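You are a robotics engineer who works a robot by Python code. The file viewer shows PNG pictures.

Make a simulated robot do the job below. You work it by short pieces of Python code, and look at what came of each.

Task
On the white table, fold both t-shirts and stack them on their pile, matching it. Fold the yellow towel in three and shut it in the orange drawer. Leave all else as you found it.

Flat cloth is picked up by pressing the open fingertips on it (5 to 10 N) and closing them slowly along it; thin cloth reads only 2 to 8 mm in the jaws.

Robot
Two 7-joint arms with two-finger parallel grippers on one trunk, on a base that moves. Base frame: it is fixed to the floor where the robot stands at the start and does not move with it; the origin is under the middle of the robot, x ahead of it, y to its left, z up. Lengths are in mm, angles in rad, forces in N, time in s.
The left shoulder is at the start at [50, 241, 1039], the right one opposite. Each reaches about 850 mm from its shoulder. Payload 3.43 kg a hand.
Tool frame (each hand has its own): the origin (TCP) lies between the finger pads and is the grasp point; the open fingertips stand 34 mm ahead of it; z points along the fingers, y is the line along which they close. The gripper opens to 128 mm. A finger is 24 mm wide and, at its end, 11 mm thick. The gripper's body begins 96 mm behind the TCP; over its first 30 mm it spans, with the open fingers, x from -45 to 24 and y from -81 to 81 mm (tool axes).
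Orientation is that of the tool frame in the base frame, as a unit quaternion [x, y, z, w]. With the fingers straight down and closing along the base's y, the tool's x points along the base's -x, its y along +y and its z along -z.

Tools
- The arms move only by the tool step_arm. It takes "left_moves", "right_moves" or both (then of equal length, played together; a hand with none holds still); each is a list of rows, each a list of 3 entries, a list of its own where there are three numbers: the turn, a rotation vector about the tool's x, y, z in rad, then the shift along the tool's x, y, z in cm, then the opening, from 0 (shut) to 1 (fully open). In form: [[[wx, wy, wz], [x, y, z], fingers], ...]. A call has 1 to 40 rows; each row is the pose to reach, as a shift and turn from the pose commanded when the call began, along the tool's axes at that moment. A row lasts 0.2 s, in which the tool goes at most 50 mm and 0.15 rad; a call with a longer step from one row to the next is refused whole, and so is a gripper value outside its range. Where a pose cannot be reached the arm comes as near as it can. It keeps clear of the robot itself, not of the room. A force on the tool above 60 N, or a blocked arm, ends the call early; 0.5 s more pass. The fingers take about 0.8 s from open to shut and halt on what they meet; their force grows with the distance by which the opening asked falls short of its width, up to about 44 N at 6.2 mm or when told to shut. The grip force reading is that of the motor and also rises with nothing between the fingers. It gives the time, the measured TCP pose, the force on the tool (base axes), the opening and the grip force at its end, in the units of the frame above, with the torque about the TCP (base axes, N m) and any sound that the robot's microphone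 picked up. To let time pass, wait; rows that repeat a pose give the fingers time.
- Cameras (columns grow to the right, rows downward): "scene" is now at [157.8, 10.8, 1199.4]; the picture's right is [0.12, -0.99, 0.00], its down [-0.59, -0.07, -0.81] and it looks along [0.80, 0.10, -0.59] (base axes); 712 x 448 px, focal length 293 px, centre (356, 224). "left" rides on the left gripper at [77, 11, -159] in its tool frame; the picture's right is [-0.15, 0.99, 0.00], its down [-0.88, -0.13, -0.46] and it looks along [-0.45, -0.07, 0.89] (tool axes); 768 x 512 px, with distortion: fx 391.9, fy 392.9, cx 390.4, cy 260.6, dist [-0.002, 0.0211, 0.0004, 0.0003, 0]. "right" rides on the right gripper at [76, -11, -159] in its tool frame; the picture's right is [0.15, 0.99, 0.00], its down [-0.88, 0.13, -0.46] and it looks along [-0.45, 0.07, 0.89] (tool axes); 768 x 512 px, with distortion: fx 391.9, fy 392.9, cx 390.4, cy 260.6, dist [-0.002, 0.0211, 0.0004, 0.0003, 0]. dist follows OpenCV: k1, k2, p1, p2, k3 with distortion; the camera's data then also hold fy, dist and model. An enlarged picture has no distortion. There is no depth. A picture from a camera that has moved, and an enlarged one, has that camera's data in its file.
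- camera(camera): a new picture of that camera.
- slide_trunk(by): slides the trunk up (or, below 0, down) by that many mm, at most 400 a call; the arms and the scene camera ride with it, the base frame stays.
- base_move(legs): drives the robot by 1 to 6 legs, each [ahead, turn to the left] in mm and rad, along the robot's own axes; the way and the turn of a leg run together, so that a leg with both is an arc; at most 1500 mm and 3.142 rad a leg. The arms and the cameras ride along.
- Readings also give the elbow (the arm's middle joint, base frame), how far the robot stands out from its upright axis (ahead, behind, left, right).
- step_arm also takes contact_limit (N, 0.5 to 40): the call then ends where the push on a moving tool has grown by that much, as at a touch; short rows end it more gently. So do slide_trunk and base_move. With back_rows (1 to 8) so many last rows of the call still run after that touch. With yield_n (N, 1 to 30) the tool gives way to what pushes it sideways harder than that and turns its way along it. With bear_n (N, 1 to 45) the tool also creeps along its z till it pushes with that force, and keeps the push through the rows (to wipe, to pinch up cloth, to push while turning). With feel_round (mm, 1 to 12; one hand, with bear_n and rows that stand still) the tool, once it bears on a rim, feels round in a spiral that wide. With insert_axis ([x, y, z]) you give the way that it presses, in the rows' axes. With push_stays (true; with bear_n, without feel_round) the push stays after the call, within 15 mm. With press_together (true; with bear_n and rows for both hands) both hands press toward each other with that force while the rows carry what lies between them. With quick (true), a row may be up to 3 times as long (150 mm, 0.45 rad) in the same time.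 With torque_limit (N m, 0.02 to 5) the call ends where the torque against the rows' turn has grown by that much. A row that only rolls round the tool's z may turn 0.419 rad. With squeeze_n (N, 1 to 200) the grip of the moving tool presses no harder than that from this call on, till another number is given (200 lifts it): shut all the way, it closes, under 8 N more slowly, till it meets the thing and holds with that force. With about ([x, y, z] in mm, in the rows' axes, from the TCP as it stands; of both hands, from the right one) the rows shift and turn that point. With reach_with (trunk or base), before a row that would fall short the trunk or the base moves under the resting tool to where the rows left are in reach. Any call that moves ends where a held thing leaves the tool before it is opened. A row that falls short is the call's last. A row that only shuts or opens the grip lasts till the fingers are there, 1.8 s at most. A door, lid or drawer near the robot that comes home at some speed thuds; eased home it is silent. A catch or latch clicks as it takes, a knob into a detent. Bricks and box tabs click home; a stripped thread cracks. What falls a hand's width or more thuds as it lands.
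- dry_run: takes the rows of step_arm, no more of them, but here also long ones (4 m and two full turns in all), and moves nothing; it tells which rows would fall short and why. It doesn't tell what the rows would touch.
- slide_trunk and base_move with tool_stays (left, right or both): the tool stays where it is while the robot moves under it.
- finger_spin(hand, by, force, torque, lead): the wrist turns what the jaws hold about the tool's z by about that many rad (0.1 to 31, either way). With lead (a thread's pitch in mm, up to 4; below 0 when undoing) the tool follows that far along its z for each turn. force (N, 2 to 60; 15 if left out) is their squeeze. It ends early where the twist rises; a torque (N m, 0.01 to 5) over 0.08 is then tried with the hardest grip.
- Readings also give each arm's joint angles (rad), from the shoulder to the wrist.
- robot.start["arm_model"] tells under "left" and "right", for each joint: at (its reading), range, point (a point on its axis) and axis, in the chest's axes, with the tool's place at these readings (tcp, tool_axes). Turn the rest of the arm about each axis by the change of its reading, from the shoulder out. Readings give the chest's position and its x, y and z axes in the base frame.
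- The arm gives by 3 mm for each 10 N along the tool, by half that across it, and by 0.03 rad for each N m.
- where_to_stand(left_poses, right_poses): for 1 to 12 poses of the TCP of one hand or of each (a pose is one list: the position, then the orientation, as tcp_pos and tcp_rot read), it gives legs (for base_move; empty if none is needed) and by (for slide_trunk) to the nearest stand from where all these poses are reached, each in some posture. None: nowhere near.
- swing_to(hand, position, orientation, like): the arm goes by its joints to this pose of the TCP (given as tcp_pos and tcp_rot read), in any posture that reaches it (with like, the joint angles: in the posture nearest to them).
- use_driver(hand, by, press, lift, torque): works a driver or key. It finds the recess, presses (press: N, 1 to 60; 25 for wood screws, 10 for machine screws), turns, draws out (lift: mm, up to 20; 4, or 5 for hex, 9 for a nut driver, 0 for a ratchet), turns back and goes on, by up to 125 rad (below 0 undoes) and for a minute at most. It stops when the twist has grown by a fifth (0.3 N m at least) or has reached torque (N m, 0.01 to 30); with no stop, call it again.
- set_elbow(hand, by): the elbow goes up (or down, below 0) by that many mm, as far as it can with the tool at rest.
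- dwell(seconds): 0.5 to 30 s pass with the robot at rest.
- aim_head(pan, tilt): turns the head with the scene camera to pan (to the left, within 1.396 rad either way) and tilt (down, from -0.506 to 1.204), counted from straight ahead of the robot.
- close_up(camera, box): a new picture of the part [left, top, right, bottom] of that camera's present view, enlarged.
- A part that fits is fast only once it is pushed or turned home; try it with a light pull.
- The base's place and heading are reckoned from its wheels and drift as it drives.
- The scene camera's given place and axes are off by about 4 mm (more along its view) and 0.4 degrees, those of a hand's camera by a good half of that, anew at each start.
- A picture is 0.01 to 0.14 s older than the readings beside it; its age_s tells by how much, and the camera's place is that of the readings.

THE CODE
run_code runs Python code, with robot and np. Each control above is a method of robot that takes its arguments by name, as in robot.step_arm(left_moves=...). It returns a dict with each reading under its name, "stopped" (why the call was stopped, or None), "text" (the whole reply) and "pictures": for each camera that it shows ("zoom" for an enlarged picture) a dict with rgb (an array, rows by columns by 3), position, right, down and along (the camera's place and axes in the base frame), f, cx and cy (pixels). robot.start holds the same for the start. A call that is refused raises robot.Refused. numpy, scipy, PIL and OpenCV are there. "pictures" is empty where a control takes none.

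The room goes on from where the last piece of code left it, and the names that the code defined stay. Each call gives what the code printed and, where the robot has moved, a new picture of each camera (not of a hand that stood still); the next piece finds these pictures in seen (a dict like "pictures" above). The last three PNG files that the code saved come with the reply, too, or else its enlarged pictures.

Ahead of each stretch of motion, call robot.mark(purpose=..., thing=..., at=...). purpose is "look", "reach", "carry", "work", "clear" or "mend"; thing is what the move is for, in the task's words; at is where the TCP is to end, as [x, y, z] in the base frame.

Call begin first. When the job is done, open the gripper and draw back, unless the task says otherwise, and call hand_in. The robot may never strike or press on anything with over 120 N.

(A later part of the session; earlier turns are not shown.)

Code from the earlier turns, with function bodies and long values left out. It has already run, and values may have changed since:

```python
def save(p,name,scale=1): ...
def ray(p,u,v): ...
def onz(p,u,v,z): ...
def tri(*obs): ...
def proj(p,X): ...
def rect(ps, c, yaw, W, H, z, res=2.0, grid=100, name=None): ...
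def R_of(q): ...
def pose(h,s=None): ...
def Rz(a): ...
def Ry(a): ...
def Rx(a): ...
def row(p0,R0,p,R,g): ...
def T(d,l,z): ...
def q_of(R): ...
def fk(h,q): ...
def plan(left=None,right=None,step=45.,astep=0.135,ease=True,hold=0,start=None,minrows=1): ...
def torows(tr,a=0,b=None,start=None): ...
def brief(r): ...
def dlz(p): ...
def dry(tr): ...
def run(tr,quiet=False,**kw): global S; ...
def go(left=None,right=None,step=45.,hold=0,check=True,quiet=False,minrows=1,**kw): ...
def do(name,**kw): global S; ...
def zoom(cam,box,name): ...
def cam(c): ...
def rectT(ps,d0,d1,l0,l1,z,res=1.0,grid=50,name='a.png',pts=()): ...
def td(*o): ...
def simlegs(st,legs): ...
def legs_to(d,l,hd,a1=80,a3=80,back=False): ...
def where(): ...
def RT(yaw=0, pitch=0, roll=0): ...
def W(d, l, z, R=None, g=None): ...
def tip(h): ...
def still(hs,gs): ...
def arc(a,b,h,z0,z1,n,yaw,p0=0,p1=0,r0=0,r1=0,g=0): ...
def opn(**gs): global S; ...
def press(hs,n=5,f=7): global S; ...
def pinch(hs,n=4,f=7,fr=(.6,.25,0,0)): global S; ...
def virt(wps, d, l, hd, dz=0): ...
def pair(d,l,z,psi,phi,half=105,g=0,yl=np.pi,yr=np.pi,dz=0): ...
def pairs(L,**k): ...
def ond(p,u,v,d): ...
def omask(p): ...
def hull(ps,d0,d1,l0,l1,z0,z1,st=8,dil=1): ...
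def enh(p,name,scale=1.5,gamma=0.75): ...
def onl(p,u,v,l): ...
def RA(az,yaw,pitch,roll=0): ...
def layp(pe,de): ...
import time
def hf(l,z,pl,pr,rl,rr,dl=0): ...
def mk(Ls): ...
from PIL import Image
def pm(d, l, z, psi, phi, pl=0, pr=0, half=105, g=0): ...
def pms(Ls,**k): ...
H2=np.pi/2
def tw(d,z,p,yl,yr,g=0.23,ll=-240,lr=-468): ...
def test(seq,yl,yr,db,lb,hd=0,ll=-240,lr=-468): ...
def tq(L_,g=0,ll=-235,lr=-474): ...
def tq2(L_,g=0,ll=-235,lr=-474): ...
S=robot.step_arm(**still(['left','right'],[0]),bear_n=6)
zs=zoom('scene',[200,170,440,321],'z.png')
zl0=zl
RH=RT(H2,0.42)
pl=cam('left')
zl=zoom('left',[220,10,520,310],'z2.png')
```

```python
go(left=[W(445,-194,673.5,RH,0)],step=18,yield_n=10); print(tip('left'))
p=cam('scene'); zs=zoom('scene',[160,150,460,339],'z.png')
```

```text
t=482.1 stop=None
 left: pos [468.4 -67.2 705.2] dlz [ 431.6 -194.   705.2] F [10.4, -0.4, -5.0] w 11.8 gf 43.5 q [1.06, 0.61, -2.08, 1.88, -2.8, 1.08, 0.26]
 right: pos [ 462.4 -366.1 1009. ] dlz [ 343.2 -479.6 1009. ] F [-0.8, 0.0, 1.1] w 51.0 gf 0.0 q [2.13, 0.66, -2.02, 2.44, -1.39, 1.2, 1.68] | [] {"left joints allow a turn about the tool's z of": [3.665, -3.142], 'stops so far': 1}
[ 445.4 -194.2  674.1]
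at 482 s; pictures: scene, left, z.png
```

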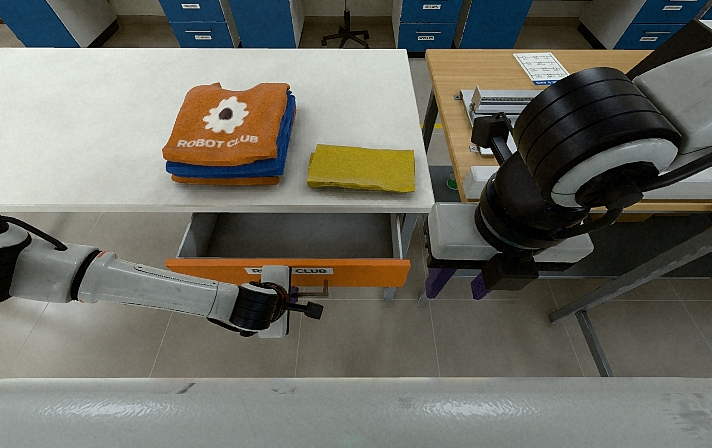

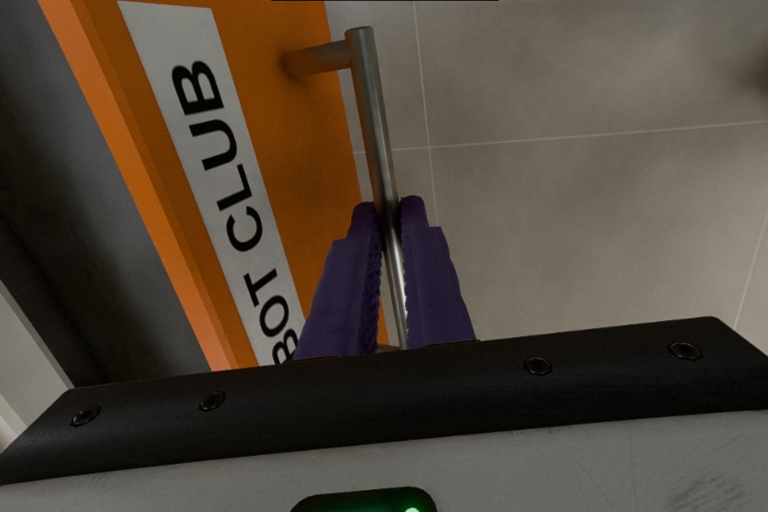

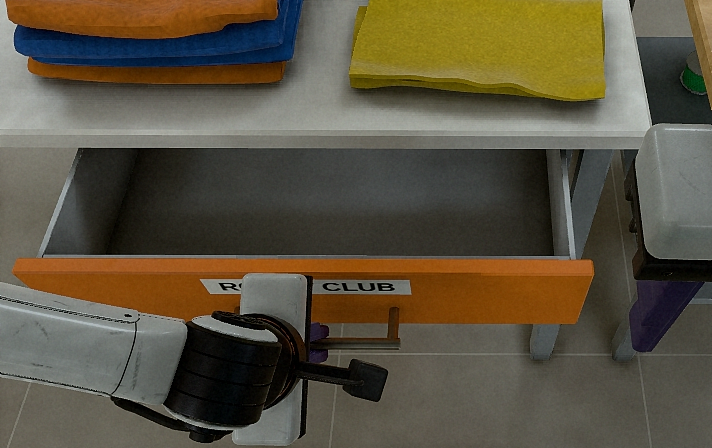

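```python
tr=plan(left=[W(360,-195,673.5,RH,0)],step=12); print(dry(tr))
go(left=[W(360,-195,673.5,RH,0)],step=12,contact_limit=22); print(tip('left'))
p=cam('scene'); zs=zoom('scene',[130,130,470,344],'z.png'); pr=cam('right')
```

```text
every row is in reach
t=485.9 stop=None
 left: pos [386.5 -91.9 705.3] dlz [ 346.1 -195.1  705.3] F [11.6, -4.9, -7.8] w 11.8 gf 44.9 q [1.28, 0.35, -2.56, 2.06, -2.9, 1.17, 0.83]
 right: pos [ 462.5 -366.2 1009. ] dlz [ 343.3 -479.8 1009. ] F [-0.2, 0.3, 0.6] w 51.0 gf 0.1 q [2.13, 0.66, -2.02, 2.43, -1.39, 1.2, 1.68] | [] {"left joints allow a turn about the tool's z of": [0.0, 0.0], 'stops so far': 1}
[ 359.7 -195.5  674.2]
at 486 s; pictures: scene, left, z.png
```

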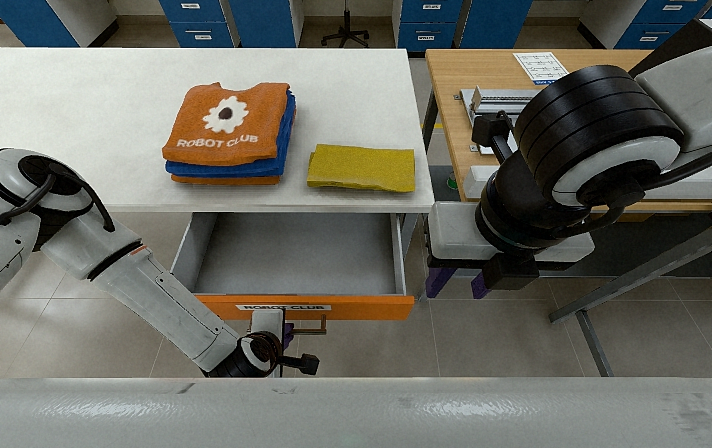

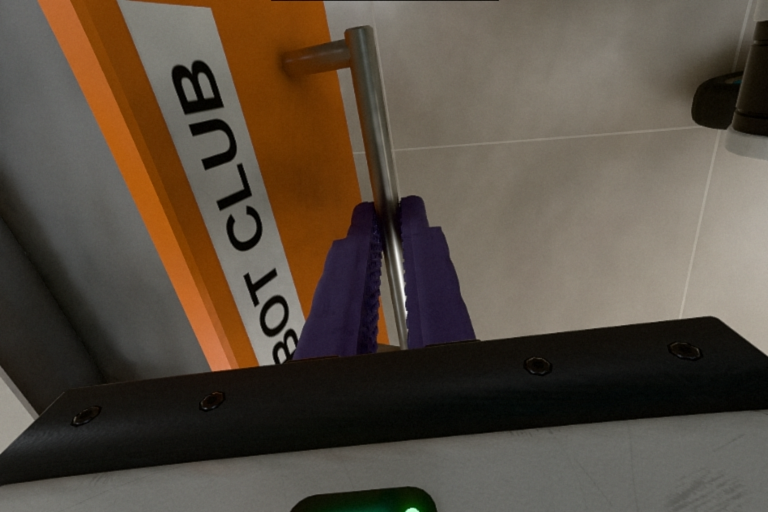

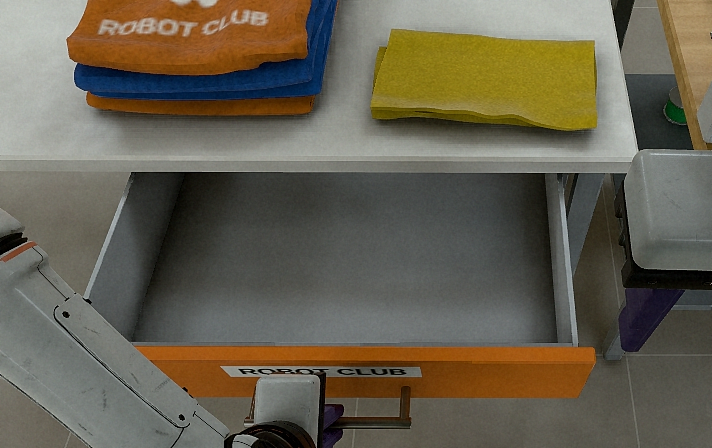

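```python
print('front top outer',ond(zs,350,362,391),'bottom',ond(zs,350,398,391),'right end',ond(zs,595,363,391))
for zt in (735,745):
    print(zt,'front top inner',dlz(onz(zs,350,347,zt)),'inner wall',dlz(onz(zs,350,342,zt-8)))
for zt in (720,730,740):
    print(zt,'R wall top inner',dlz(onz(zs,571,343,zt)),'L wall top inner',dlz(onz(zs,90,297,zt)))
for zf in (645,655,665):
    print(zf,'R junction',dlz(onz(zs,556,340,zf)),dlz(onz(zs,546,175,zf)),'L junction',dlz(onz(zs,136,340,zf)),dlz(onz(zs,184,175,zf)))
print('towel',[dlz(onz(zs,u,v,z)).round() for u,v,z in ((391,29,815),(594,41,815),(371,119,803),(597,128,812),(379,47,812))])
```

```text
front top outer [ 391.  -225.3  775.3] bottom [ 391.  -204.7  651.9] right end [ 391.  -458.9  785.2]
735 front top inner [ 420.4 -214.7  735. ] inner wall [ 428.8 -212.3  727. ]
745 front top inner [ 416.8 -216.9  745. ] inner wall [ 425.1 -214.4  737. ]
720 R wall top inner [ 434.7 -448.   720. ] L wall top inner [478.3  87.6 720. ]
730 R wall top inner [ 430.9 -446.4  730. ] L wall top inner [473.8  80.7 730. ]
740 R wall top inner [ 427.2 -444.8  740. ] L wall top inner [469.4  73.9 740. ]
645 R junction [ 466.2 -442.1  645. ] [ 710.9 -441.6  645. ] L junction [456.8  63.2 645. ] [701.4  74.2 645. ]
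655 R junction [ 462.4 -440.7  655. ] [ 703.7 -440.3  655. ] L junction [453.2  57.4 655. ] [694.3  68.2 655. ]
665 R junction [ 458.6 -439.4  665. ] [ 696.4 -439.   665. ] L junction [449.5  51.6 665. ] [687.2  62.3 665. ]
towel [array([ 817., -229.,  815.]), array([ 800., -490.,  815.]), array([ 674., -218.,  803.]), array([ 658., -481.,  812.]), array([ 787., -217.,  812.])]
at 486 s; pictures: none, as the robot has not moved
```

```python
pl=cam('left'); print('front top (hand cam)',ond(pl,68,0,391),ond(pl,225,370,391))
YL,YR=H2-0.08,-H2-0.08
RL=Rz(-0.08)@RT(H2,0.25); RRr=Rz(-0.08)@RT(-H2,0.25)
La=[W(345,-195,720,RT(H2,0.34),0.22),W(350,-198,820,RT(H2,0.2),0.3),W(500,-220,885,RT(H2,0.2),0.39),W(668,-240,875,RL,0.39),W(687,-242,850,RL,0.39)]
Ra=[W(370,-479,970,RT(-np.pi+0.2,0.06),0.39),W(430,-478,955,RT(-np.pi+0.55,0.1),0.39),W(540,-474,920,RT(-np.pi+1.05,0.2),0.39),W(648,-464,875,RRr,0.39),W(667,-464,850,RRr,0.39)]
print(dry(plan(La,Ra)))
def tp(d,l,z,p,rot=0,g=0,half=111.5):
    u=np.array([-np.sin(rot),np.cos(rot)])*half
    return W(d+u[0],l+u[1],z,Rz(rot)@RT(H2,p),g),W(d-u[0],l-u[1],z,Rz(rot)@RT(-H2,p),g)
def tps(L_,**k):
    o=[tp(*x,**k) for x in L_]; return dict(left=[a for a,b in o],right=[b for a,b in o])
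c=tps([(685,-354,808,0.25,-0.085),(660,-350,870,0.3,-0.06),(570,-290,900,0.3,0),(530,-240,830,0.25,0),(500,-240,740,0.15,0),(485,-240,680,0.05,0)])
print(dry(plan(La+c['left'],Ra+c['right'])))
```

```text
front top (hand cam) [ 391.  -294.9  770.8] [ 391.  -174.1  772.2]
every row is in reach
every row is in reach
at 486 s; pictures: scene
```

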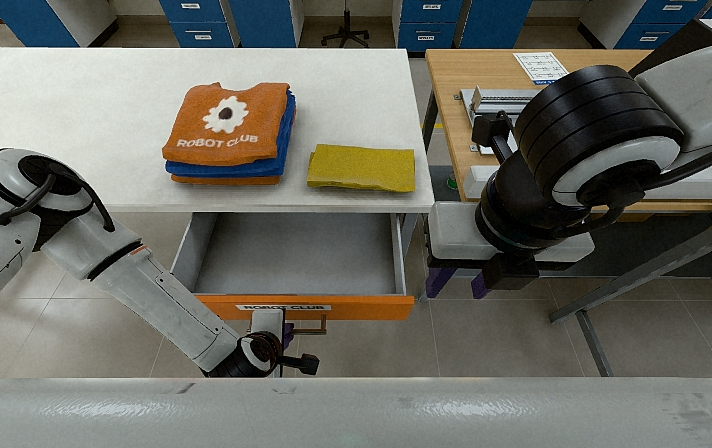

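```python
robot.mark(purpose='clear',thing='orange drawer handle',at=T(343,-198,853).tolist())
opn(left=0.22)
robot.mark(purpose='reach',thing='folded yellow towel',at=T(687,-242,841).tolist())
go(La,Ra,step=42); print(tip('left'),tip('right'))
pl=cam('left'); pr=cam('right')
a_=rectT([pl],600,850,-340,-170,812,res=0.35,name='b.png'); b_=rectT([pr],600,850,-530,-360,812,res=0.35,name='c.png')
o=Image.new('RGB',(976,715)); o.paste(a_,(0,0)); o.paste(b_,(490,0)); o.save('d.png')
```

```text
t=491.3 stop=None
 left: pos [718.8 -44.6 882.6] dlz [ 678.5 -241.5  882.6] F [-1.8, 0.5, 0.4] w 49.8 gf 0.1 q [1.53, 0.23, -1.91, 1.05, -1.62, 1.07, -0.79]
 right: pos [ 761.3 -262.9  882.8] dlz [ 659.  -463.1  882.8] F [-1.5, -0.3, 1.5] w 51.0 gf 0.0 q [1.63, 0.3, -2.07, 1.23, -1.58, 1.01, -0.49] | [] {"left joints allow a turn about the tool's z of": [2.094, -3.84], "right joints allow a turn about the tool's z of": [3.491, -2.443], 'stops so far': 1}
[ 686.9 -242.2  849.7] [ 667.4 -463.5  849.9]
at 491 s; pictures: scene, right, left, b.png, c.png, d.png
```

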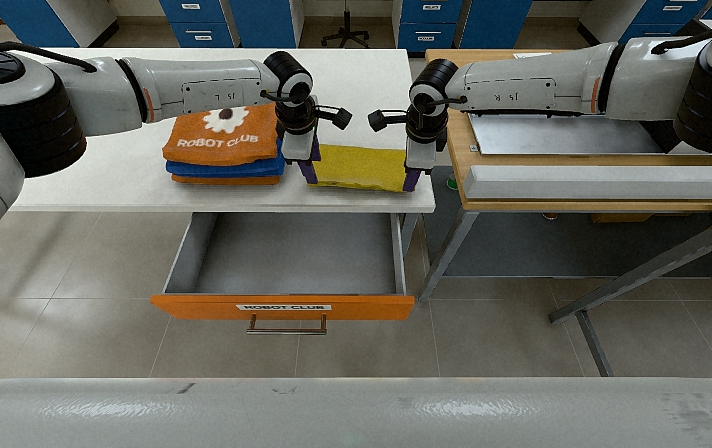

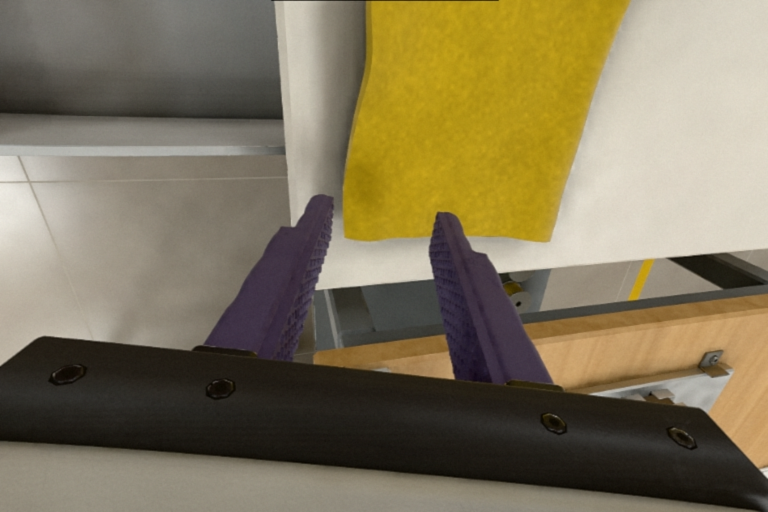

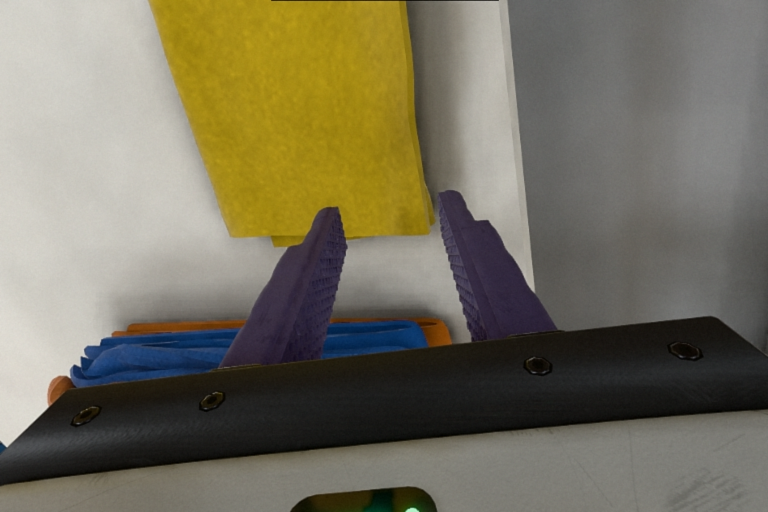

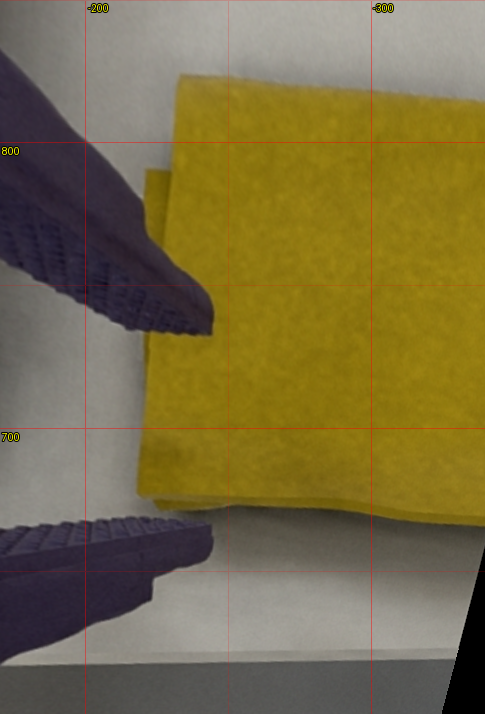

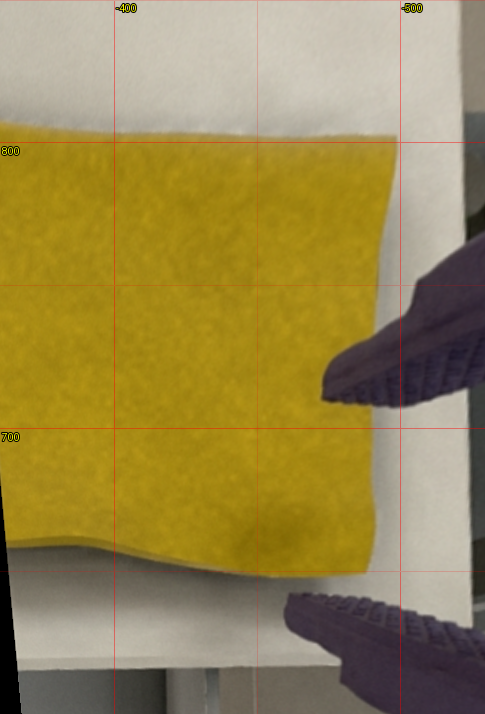

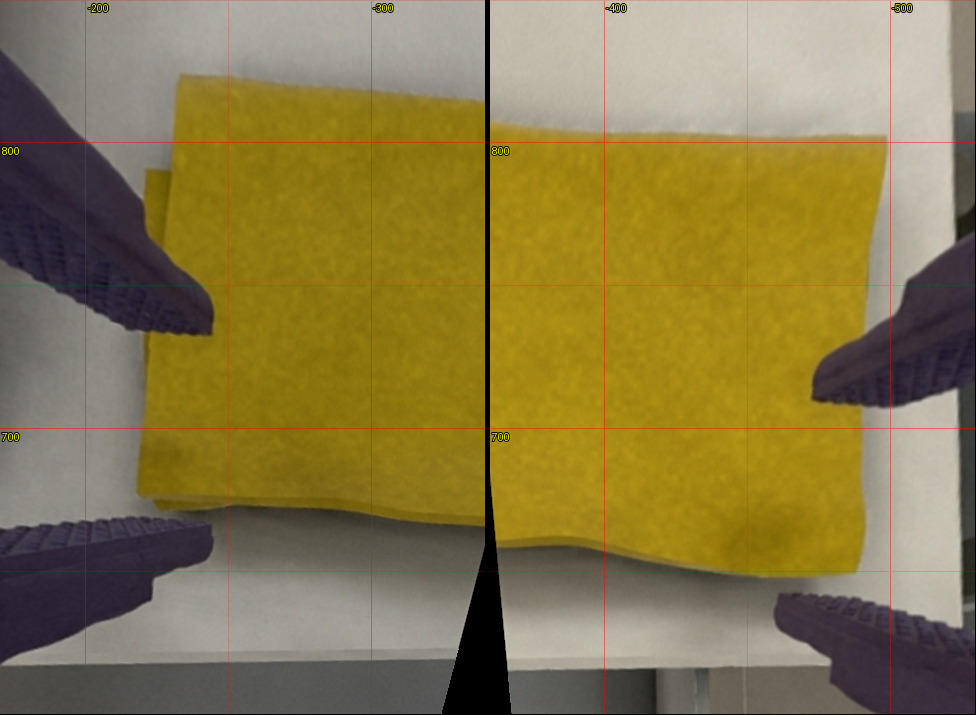

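```python
RRr=Rz(-0.08)@RT(-H2,0.22)
go(left=[W(689,-244,820,RL,0.39)],right=[W(669.5,-465,820,RRr,0.45)],minrows=2,quiet=True)
pinch(['left','right'],n=6,f=7,fr=(.3,.18,0,0))
```

```text
t=501.7 stop=None
 left: pos [725.2 -46.  841.2] dlz [ 684.2 -244.6  841.2] F [-2.4, -2.3, 6.2] w 6.5 gf 37.3 q [1.44, 0.18, -1.91, 0.92, -1.63, 1.0, -0.84]
 right: pos [ 767.7 -263.   841.7] dlz [ 665.1 -464.9  841.7] F [-1.6, 0.2, 6.6] w 6.3 gf 17.6 q [1.53, 0.25, -2.07, 1.08, -1.57, 0.98, -0.57] | [] {'left_mean force': [-2.48, -1.22, 4.87], 'right_mean force': [-1.32, 0.46, 5.12], "left joints allow a turn about the tool's z of": [2.094, -3.84], "right joints allow a turn about the tool's z of": [3.491, -2.269], 'stops so far': 1}
[array([ 692.8, -245.5,  808.3]), array([ 672.7, -465.6,  808.6])]
at 502 s; pictures: scene, right, left
```

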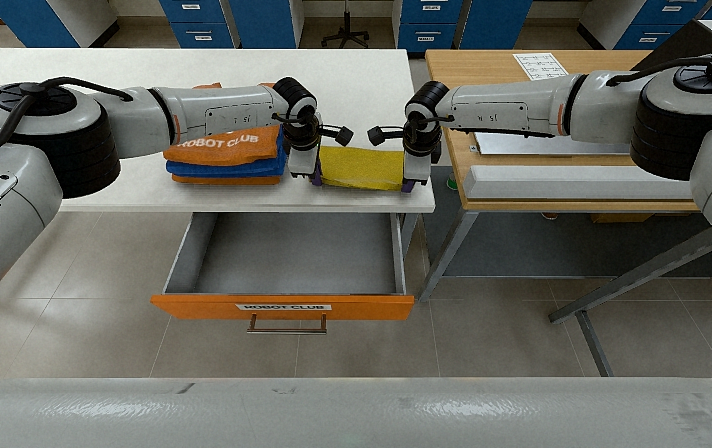

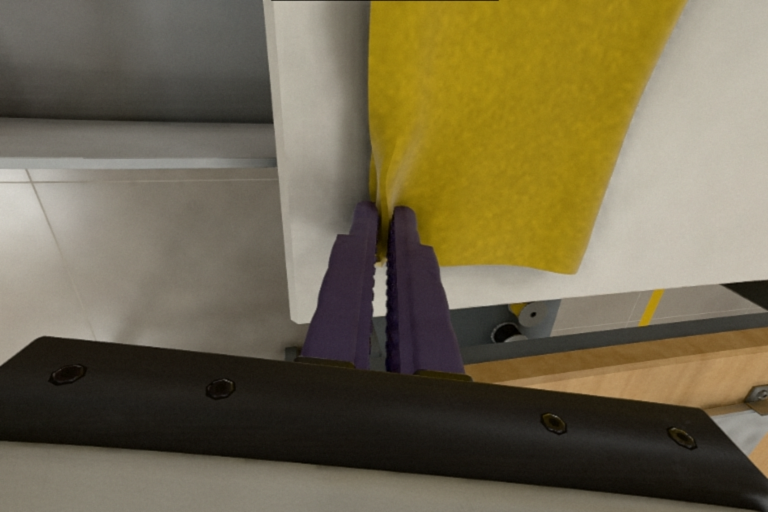

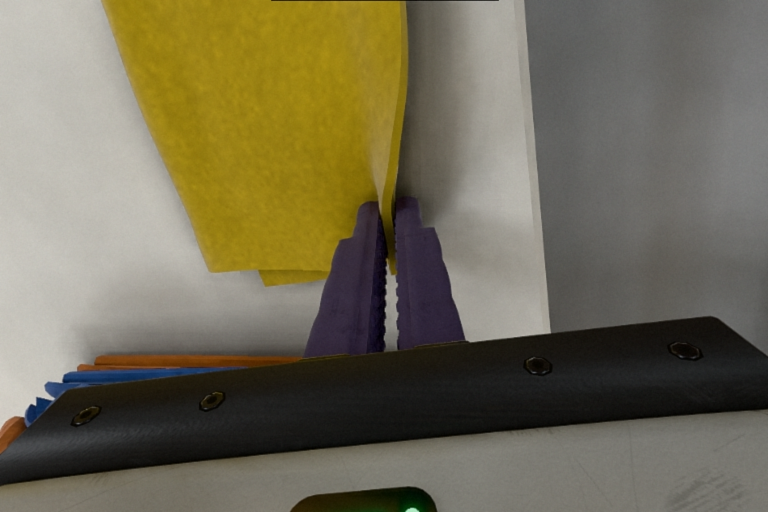

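```python
robot.mark(purpose='carry',thing='folded yellow towel',at=T(485,-130,712).tolist())
go(**tps([(683,-355,835,0.27,-0.085),(672,-354,885,0.32,-0.05)]),step=22)
zs=zoom('scene',[280,90,450,197],'z.png')
```

```text
t=503.2 stop=None
 left: pos [708.5 -47.6 913.7] dlz [ 667.8 -241.5  913.7] F [-1.6, -0.6, -1.9] w 6.3 gf 35.4 q [1.61, 0.3, -1.92, 1.24, -1.69, 1.08, -0.62]
 right: pos [ 759.7 -265.2  912.8] dlz [ 656.8 -464.8  912.8] F [0.3, 1.1, -1.1] w 4.2 gf 44.2 q [1.7, 0.35, -2.06, 1.35, -1.64, 1.02, -0.44] | [] {"left joints allow a turn about the tool's z of": [2.269, -3.665], "right joints allow a turn about the tool's z of": [3.491, -2.443], 'stops so far': 1}
at 503 s; pictures: scene, right, left, z.png
```

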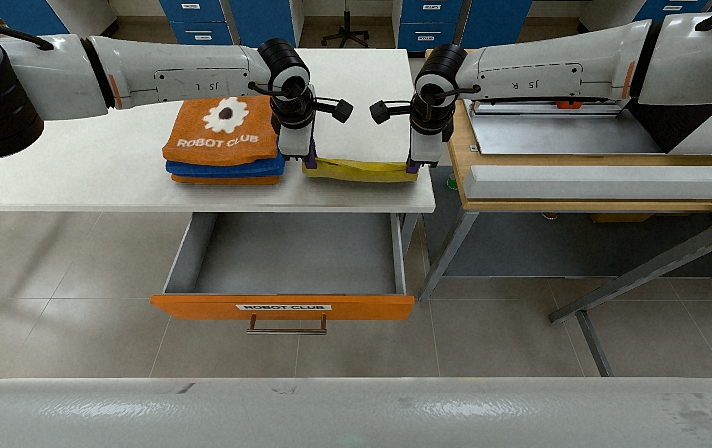

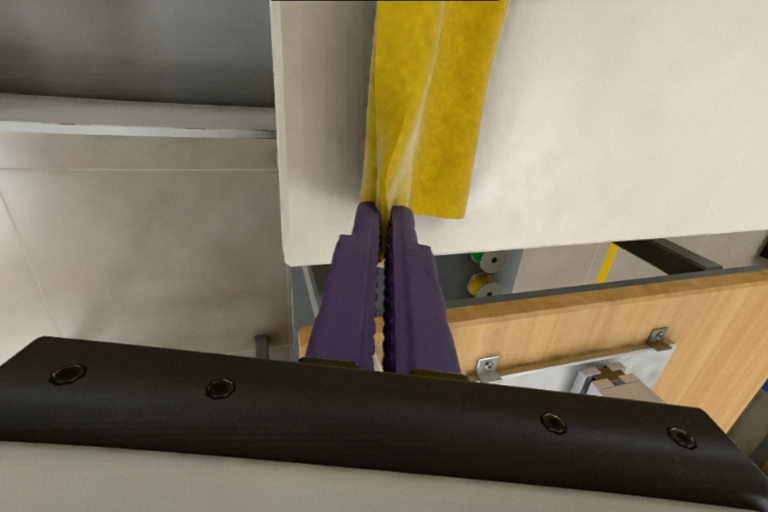

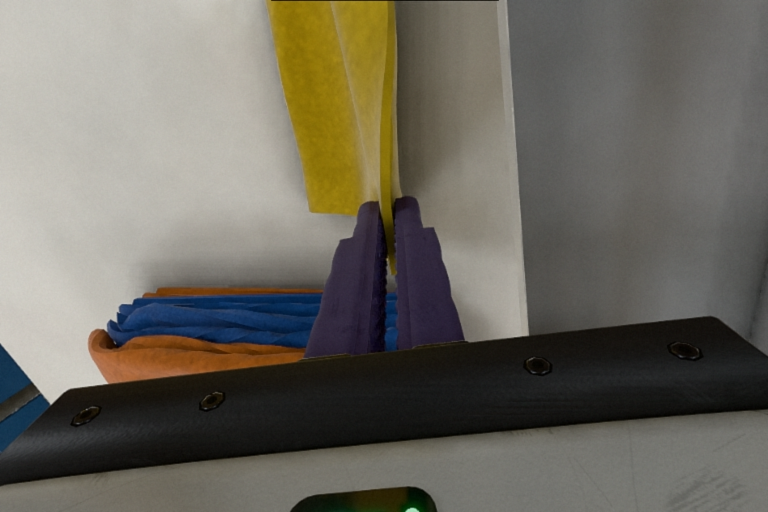

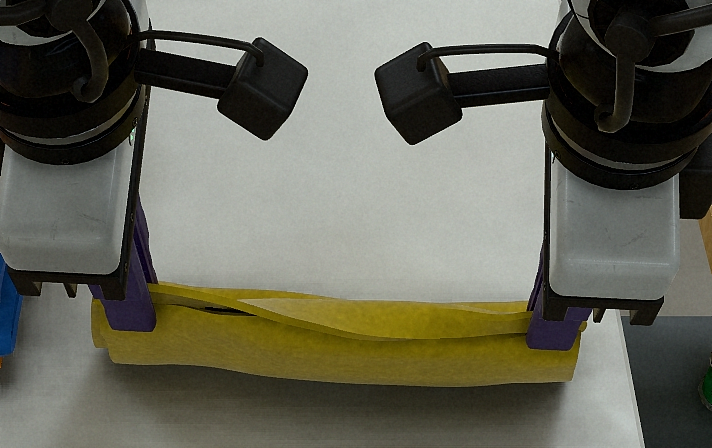

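```python
c1=[(655,-348,945,0.32,-0.03),(592,-300,945,0.32,0),(578,-250,885,0.32,0.01),(580,-245,812,0.32,0.013)]
c2=[(562,-245,772,0.28,0.013),(522,-245,733,0.2,0.013),(488,-245,700,0.1,0.013),(472,-245,684,0.05,0.013)]
print(dry(plan(**tps(c1+c2),step=30)))
go(**tps(c1),step=28)
p=cam('scene'); zs=zoom('scene',[170,130,450,306],'z.png')
```

```text
every row is in reach
t=506.2 stop=None
 left: pos [583.1  29.  842.9] dlz [ 568.4 -133.3  842.9] F [-0.3, -0.1, 0.3] w 6.1 gf 35.7 q [1.58, 0.7, -2.08, 1.74, -2.01, 0.93, -0.33]
 right: pos [ 647.1 -184.9  843.5] dlz [ 570.8 -356.5  843.5] F [0.9, 0.6, 2.1] w 4.2 gf 44.0 q [1.61, 0.12, -2.13, 1.48, -1.85, 0.98, -0.03] | [] {"left joints allow a turn about the tool's z of": [2.793, -4.189], "right joints allow a turn about the tool's z of": [3.665, -2.967], 'stops so far': 1}
at 507 s; pictures: scene, right, left, z.png
```

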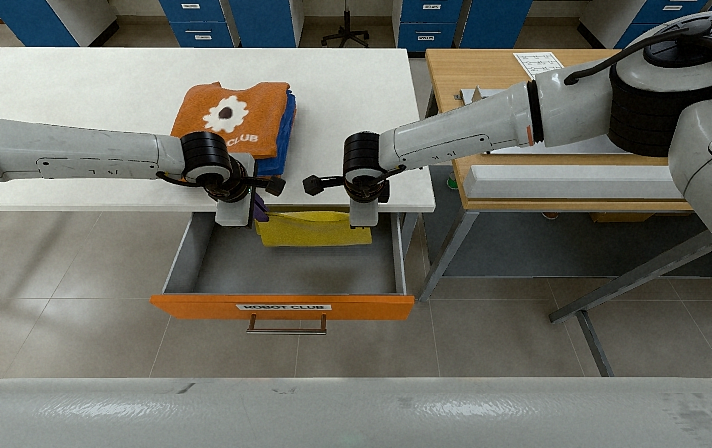

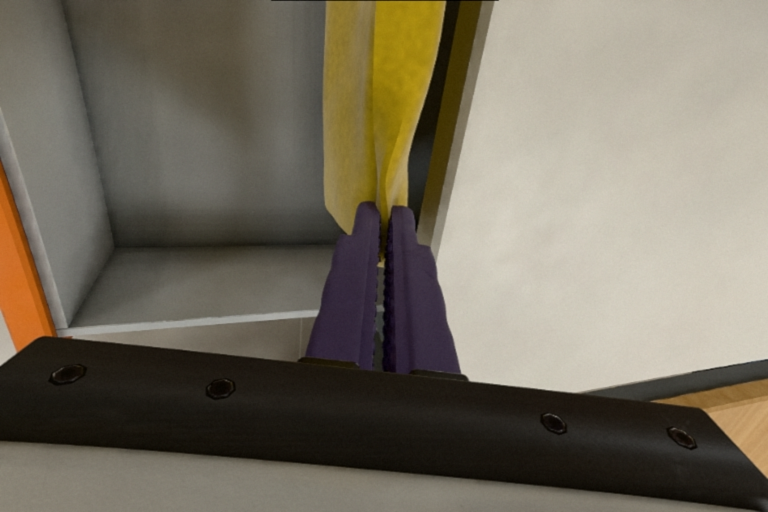

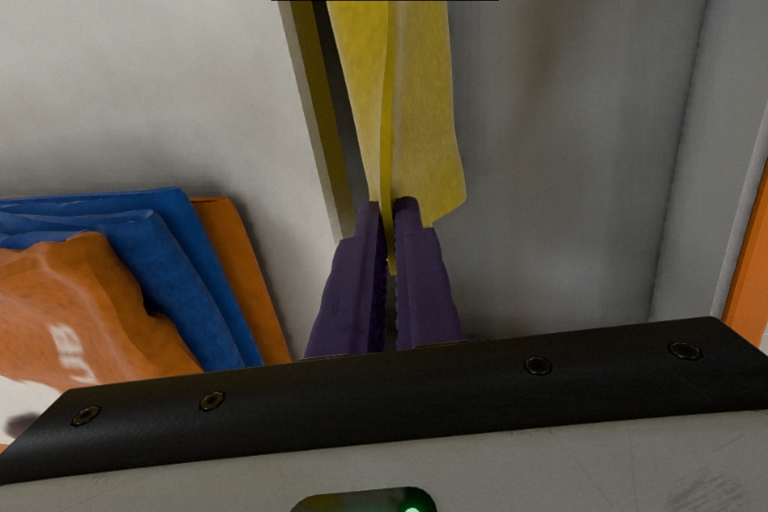

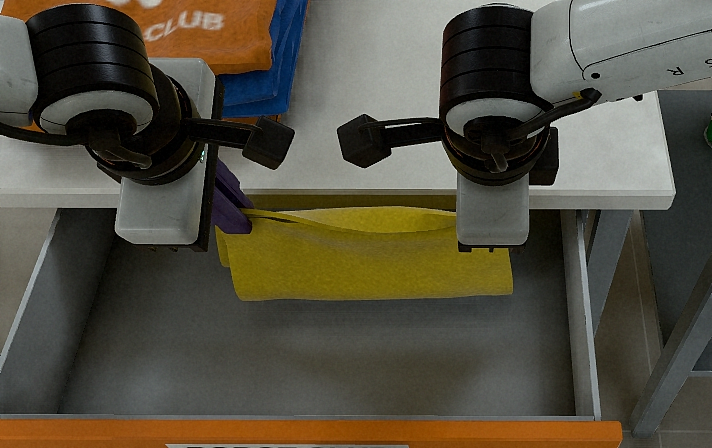

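```python
time.sleep(1.5)
pl=cam('left'); pr=cam('right'); zs=zoom('scene',[170,130,450,306],'z.png')
X=td((pr,68,327),(zs,597,416)); dw=dlz(X)[0]
print('floor corner',ond(pr,115,247,dw),onl(pr,115,247,dlz(X)[1]),'floor line',ond(pr,62,0,dw),ond(pl,708,0,dw),ond(pl,651,315,dw))
print('floor/right wall',onl(pr,330,244,dlz(X)[1]),onl(zs,574,405,dlz(X)[1]))
print('packet low left'); td((pl,466,197),(zs,240,301))
enh(pl,'l.png',1.3)
```

```text
[ 416.1 -443.4  767.7] [1.0, 1.0]
floor corner [ 416.1 -440.7  669. ] [ 414.5 -443.4  663.6] floor line [ 416.1 -281.   677.7] [ 416.1 -213.   663.1] [416.1   3.6 679.9]
floor/right wall [ 586.9 -443.4  657. ] [ 476.5 -443.4  638.5]
packet low left
[ 558.7 -105.7  693.4] [0.4, 0.4]
at 510 s; pictures: z.png, l.png
```

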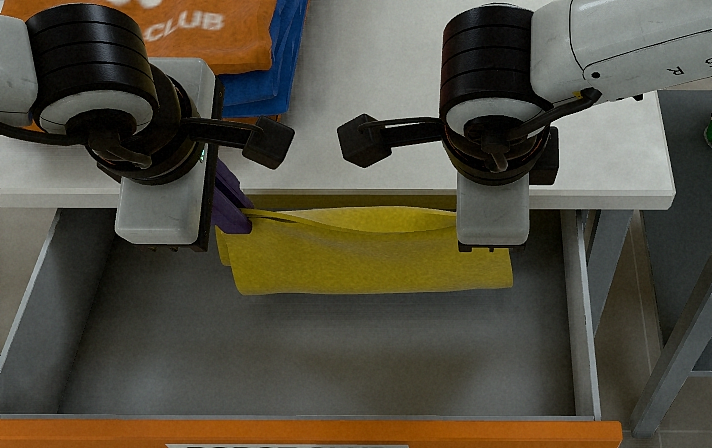

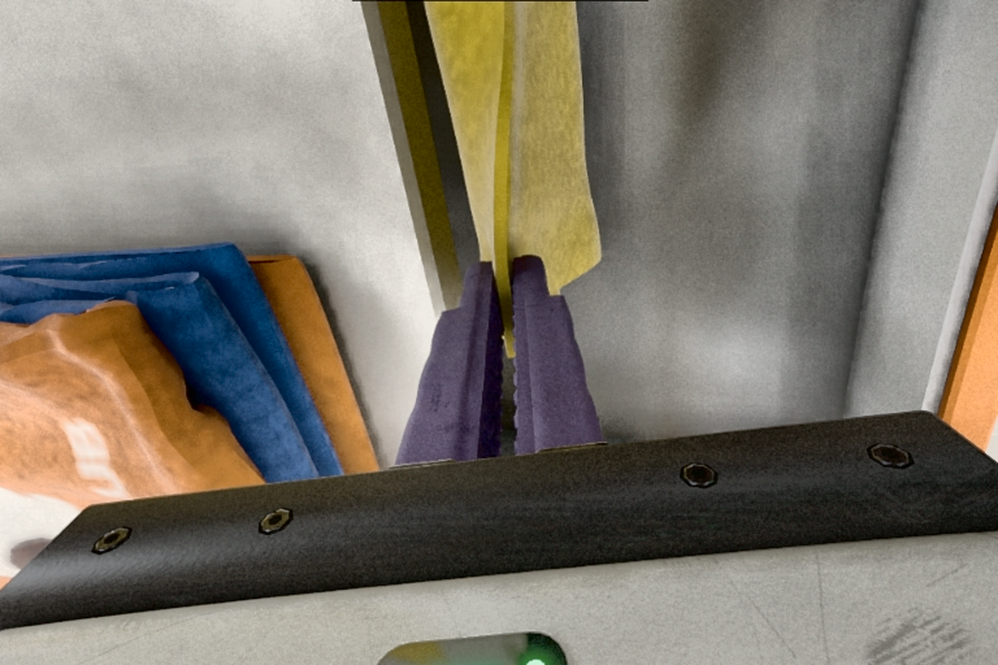

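```python
c2=[(578,-245,790,0.32,0.013),(553,-245,765,0.28,0.013),(517,-245,735,0.2,0.013),(485,-245,704,0.1,0.013),(467,-245,686,0.04,0.013)]
go(**tps(c2),step=20); print(tip('left'),tip('right'))
zs=zoom('scene',[170,190,450,366],'z.png')
```

```text
t=512.1 stop=None
 left: pos [483.1  -0.4 720.1] dlz [ 464.2 -133.9  720.1] F [-1.7, -0.6, -1.4] w 6.1 gf 35.0 q [1.33, 0.63, -2.15, 1.64, -1.93, 0.87, -0.36]
 right: pos [ 548.  -213.8  719.5] dlz [ 467.6 -356.9  719.5] F [0.6, 1.2, 2.0] w 4.2 gf 43.6 q [1.34, 0.07, -2.19, 1.37, -1.76, 0.9, -0.11] | [] {"left joints allow a turn about the tool's z of": [2.618, -3.665], "right joints allow a turn about the tool's z of": [3.665, -2.793], 'stops so far': 1}
[ 465.5 -133.8  686.1] [ 469.  -356.9  685.5]
at 512 s; pictures: scene, right, left, z.png
```

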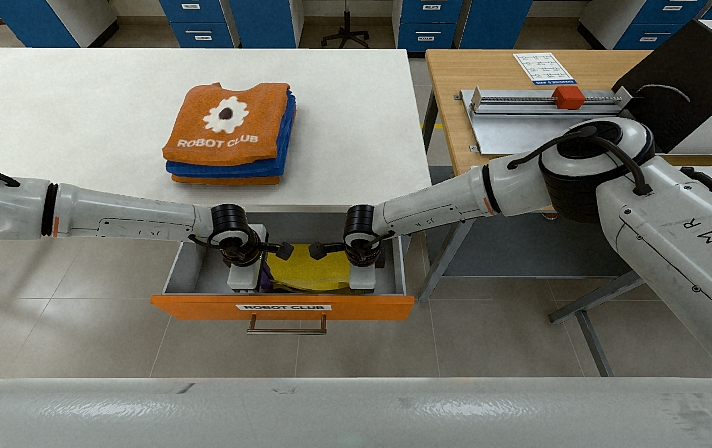

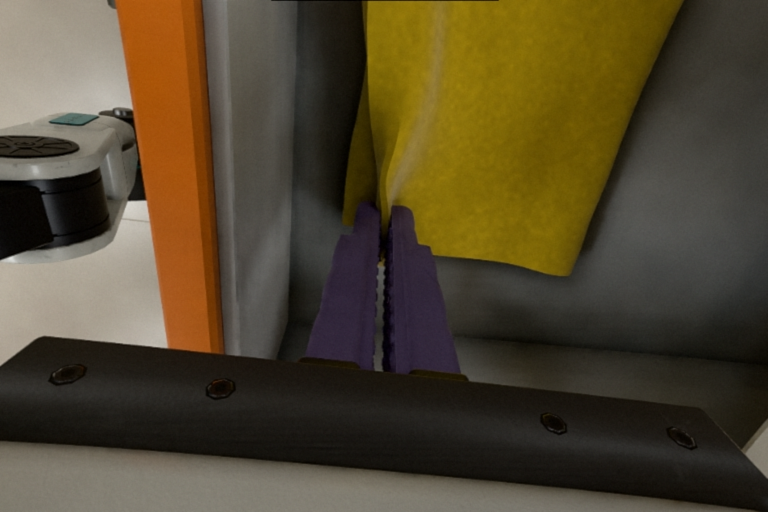

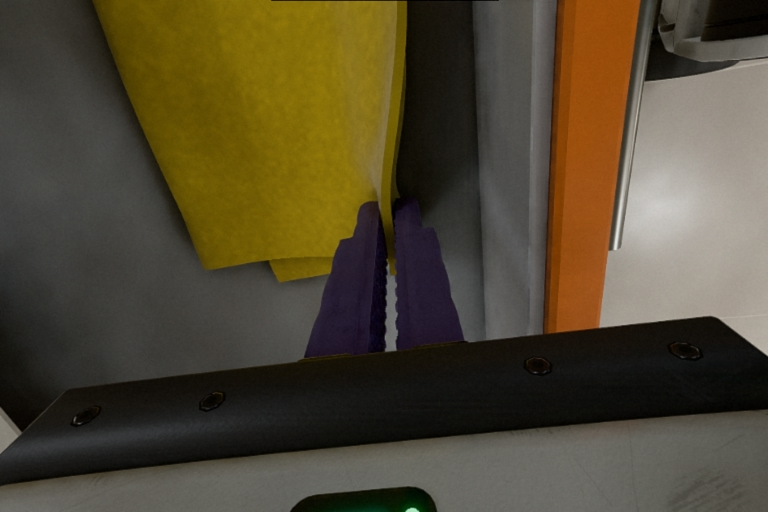

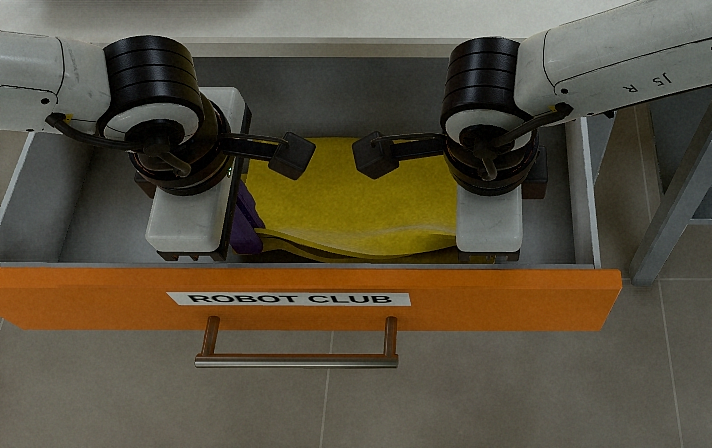

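```python
robot.mark(purpose='clear',thing='folded yellow towel',at=T(430,-150,880).tolist())
opn(left=0.18,right=0.18)
La=[W(466,-134,740,RT(H2,0.04),0.2),W(463,-137,815,RT(H2,0.08),0.22),W(425,-155,850,RT(H2,0.15),0.22)]
Ra=[W(469,-357,740,RT(-H2,0.04),0.2),W(466,-370,830,RT(-H2,0.08),0.25),W(425,-480,930,RT(-H2,0.12),0.3)]
go(La,Ra,step=40)
pl=cam('left'); pr=cam('right'); p=cam('scene')
zs=zoom('scene',[170,190,450,366],'z.png'); rectT([pl,pr],400,660,-460,0,678,res=0.5,name='a.png')
```

```text
t=515.1 stop=None
 left: pos [446.2 -33.4 884. ] dlz [ 419.6 -155.4  884. ] F [-2.8, 1.0, -2.3] w 27.1 gf 0.0 q [1.68, 0.83, -2.09, 2.22, -1.95, 1.16, -0.11]
 right: pos [ 537.1 -345.2  963.3] dlz [ 420.8 -480.2  963.3] F [-0.6, 1.6, 0.0] w 38.0 gf 0.0 q [1.95, 0.64, -2.06, 2.23, -1.6, 1.18, -0.02] | [] {"left joints allow a turn about the tool's z of": [2.967, -3.316], "right joints allow a turn about the tool's z of": [2.967, -2.967], 'stops so far': 1}
at 515 s; pictures: scene, right, left, z.png, a.png
```

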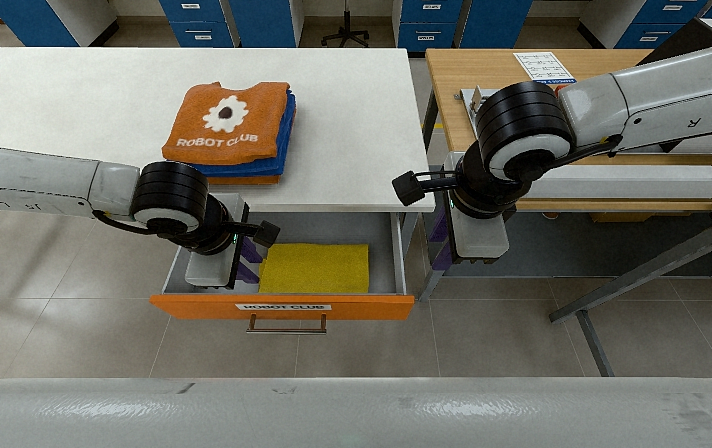

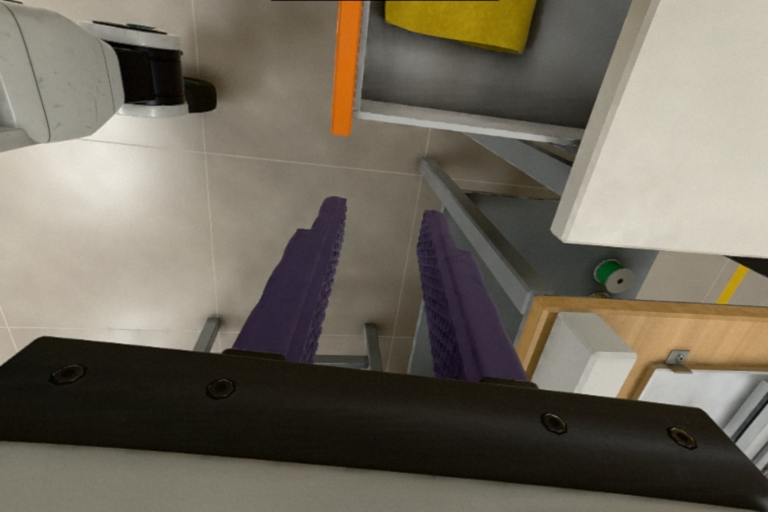

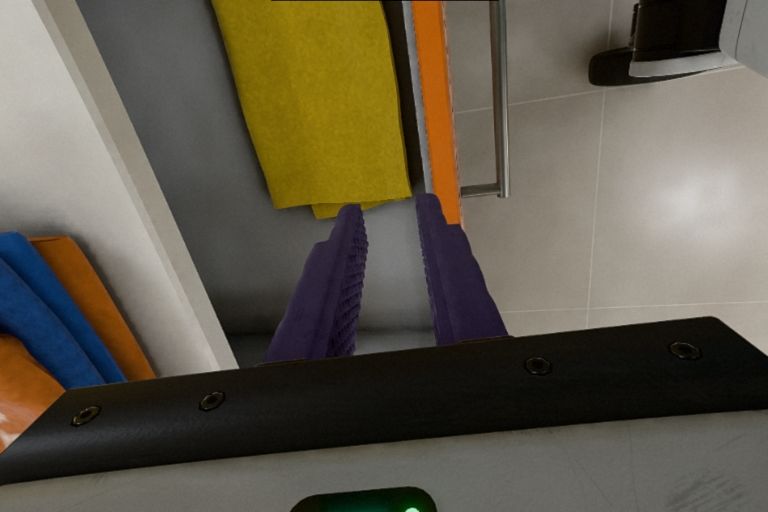

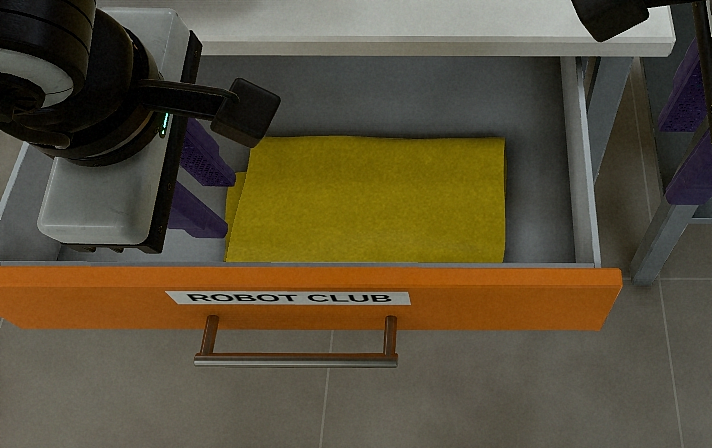

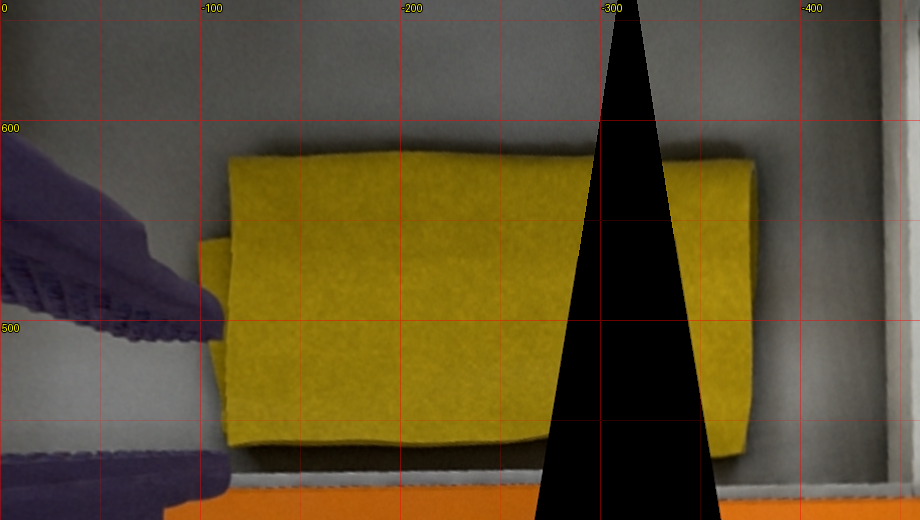

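```python
hb=dlz(onz(pl,503,197,690)); print('handle end',hb, dlz(onz(pl,498,0,690)))
La=[W(358,-185,825,RT(H2,0.22),0.22),W(336,-195,765,RT(H2,0.28),0.22),W(344,-195,715,RT(H2,0.35),0.22),W(360,-195,674,RT(H2,0.38),0.22)]
t=dry(plan(La+[W(575,-192.3,674,RT(H2,0.38),0)])); print(t)
if 'every row' in t and abs(hb[0]-352)<6:
    robot.mark(purpose='reach',thing='orange drawer handle',at=T(347,-195,705).tolist())
    go(La,step=32,quiet=True); print(tip('left'),S['left_force'])
    opn(left=0); print(S['left_width'],S['left_force'])
    robot.mark(purpose='work',thing='orange drawer',at=T(586,-192,705).tolist())
    go(left=[W(570,-192.4,674,RT(H2,0.38),0)],step=20,yield_n=10); print(tip('left'))
```

```text
handle end [ 353.1 -108.3  690. ] [ 354.1 -258.2  690. ]
every row is in reach
[ 359.7 -194.6  673.8] [-2.8, -0.5, 1.2]
11.8 [-2.6, 0.3, 1.5]
t=521.0 stop=None
 left: pos [582.3 -32.1 705.3] dlz [ 550.8 -191.8  705.3] F [-12.6, -1.0, -1.2] w 11.8 gf 43.6 q [1.37, 0.35, -2.32, 1.46, -2.27, 0.7, 0.09]
 right: pos [ 536.6 -344.8  963.7] dlz [ 420.4 -479.7  963.7] F [-0.1, 0.3, 0.7] w 38.0 gf 0.2 q [1.95, 0.64, -2.06, 2.22, -1.61, 1.18, -0.02] | [] {"left joints allow a turn about the tool's z of": [3.316, -3.84], 'stops so far': 1}
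[ 562.6 -191.5  673.4]
at 521 s; pictures: scene, left
```

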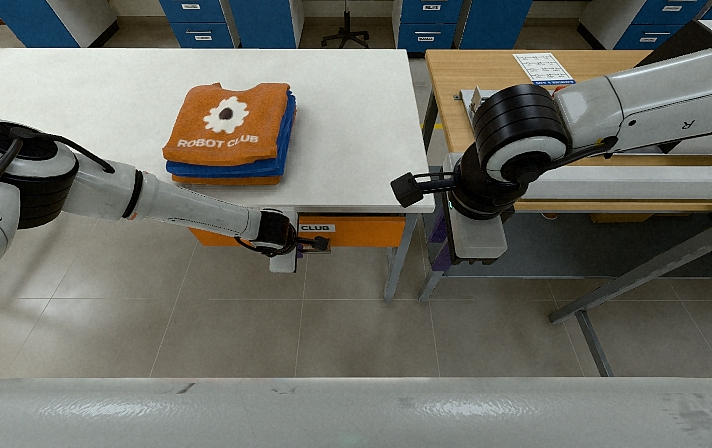

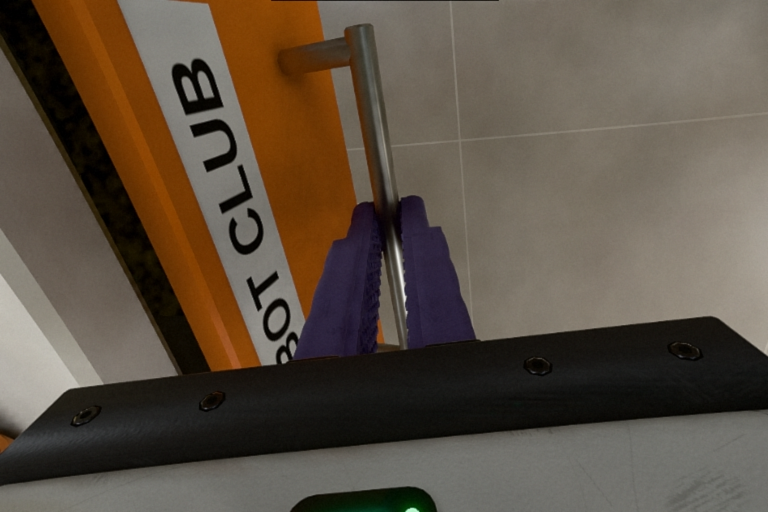

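```python
Rn=pose('left')[1]
go(left=[W(607,-191.2,673.4,Rn,0)],step=6,contact_limit=14); print(tip('left')); print(S['text'][-400:])
```

```text
t=523.5 stop=stopped in row 9 (left hand): the force on the tool changed by as much as was asked; the commanded pose now lies on the row's line, as far along as the tool got
 left: pos [616.2 -21.8 705.3] dlz [ 586.2 -191.2  705.3] F [-5.7, -0.4, 3.3] w 11.8 gf 44.2 q [1.29, 0.35, -2.18, 1.31, -2.17, 0.72, -0.15]
 right: pos [ 536.9 -345.   963.7] dlz [ 420.6 -479.9  963.7] F [-0.5, 0.3, 1.0] w 38.0 gf 0.1 q [1.95, 0.64, -2.06, 2.22, -1.61, 1.18, -0.02] | [] {"left joints allow a turn about the tool's z of": [2.967, -3.84], 'heard': 'thud', 'stops so far': 1, 'stopped in row 9 (left hand)': "the force on the tool changed by as much as was asked; the commanded pose now lies on the row's line, as far along as the tool got"}
[ 598.  -190.8  673.4]
320.9, 0.304]
stands out: [560.0, 280.0, 410.0, 480.0]
chest position: [148.4, -321.4, 1222.6]
chest axes: [[0.9558, 0.2942, 0.0007], [-0.2942, 0.9558, 0.0], [-0.0007, -0.0002, 1.0]]
head pan, tilt: [0.0, 0.979]
heard: thud
stops so far: 1
stopped in row 9 (left hand): the force on the tool changed by as much as was asked; the commanded pose now lies on the row's line, as far along as the tool got
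at 524 s; pictures: scene, left
```

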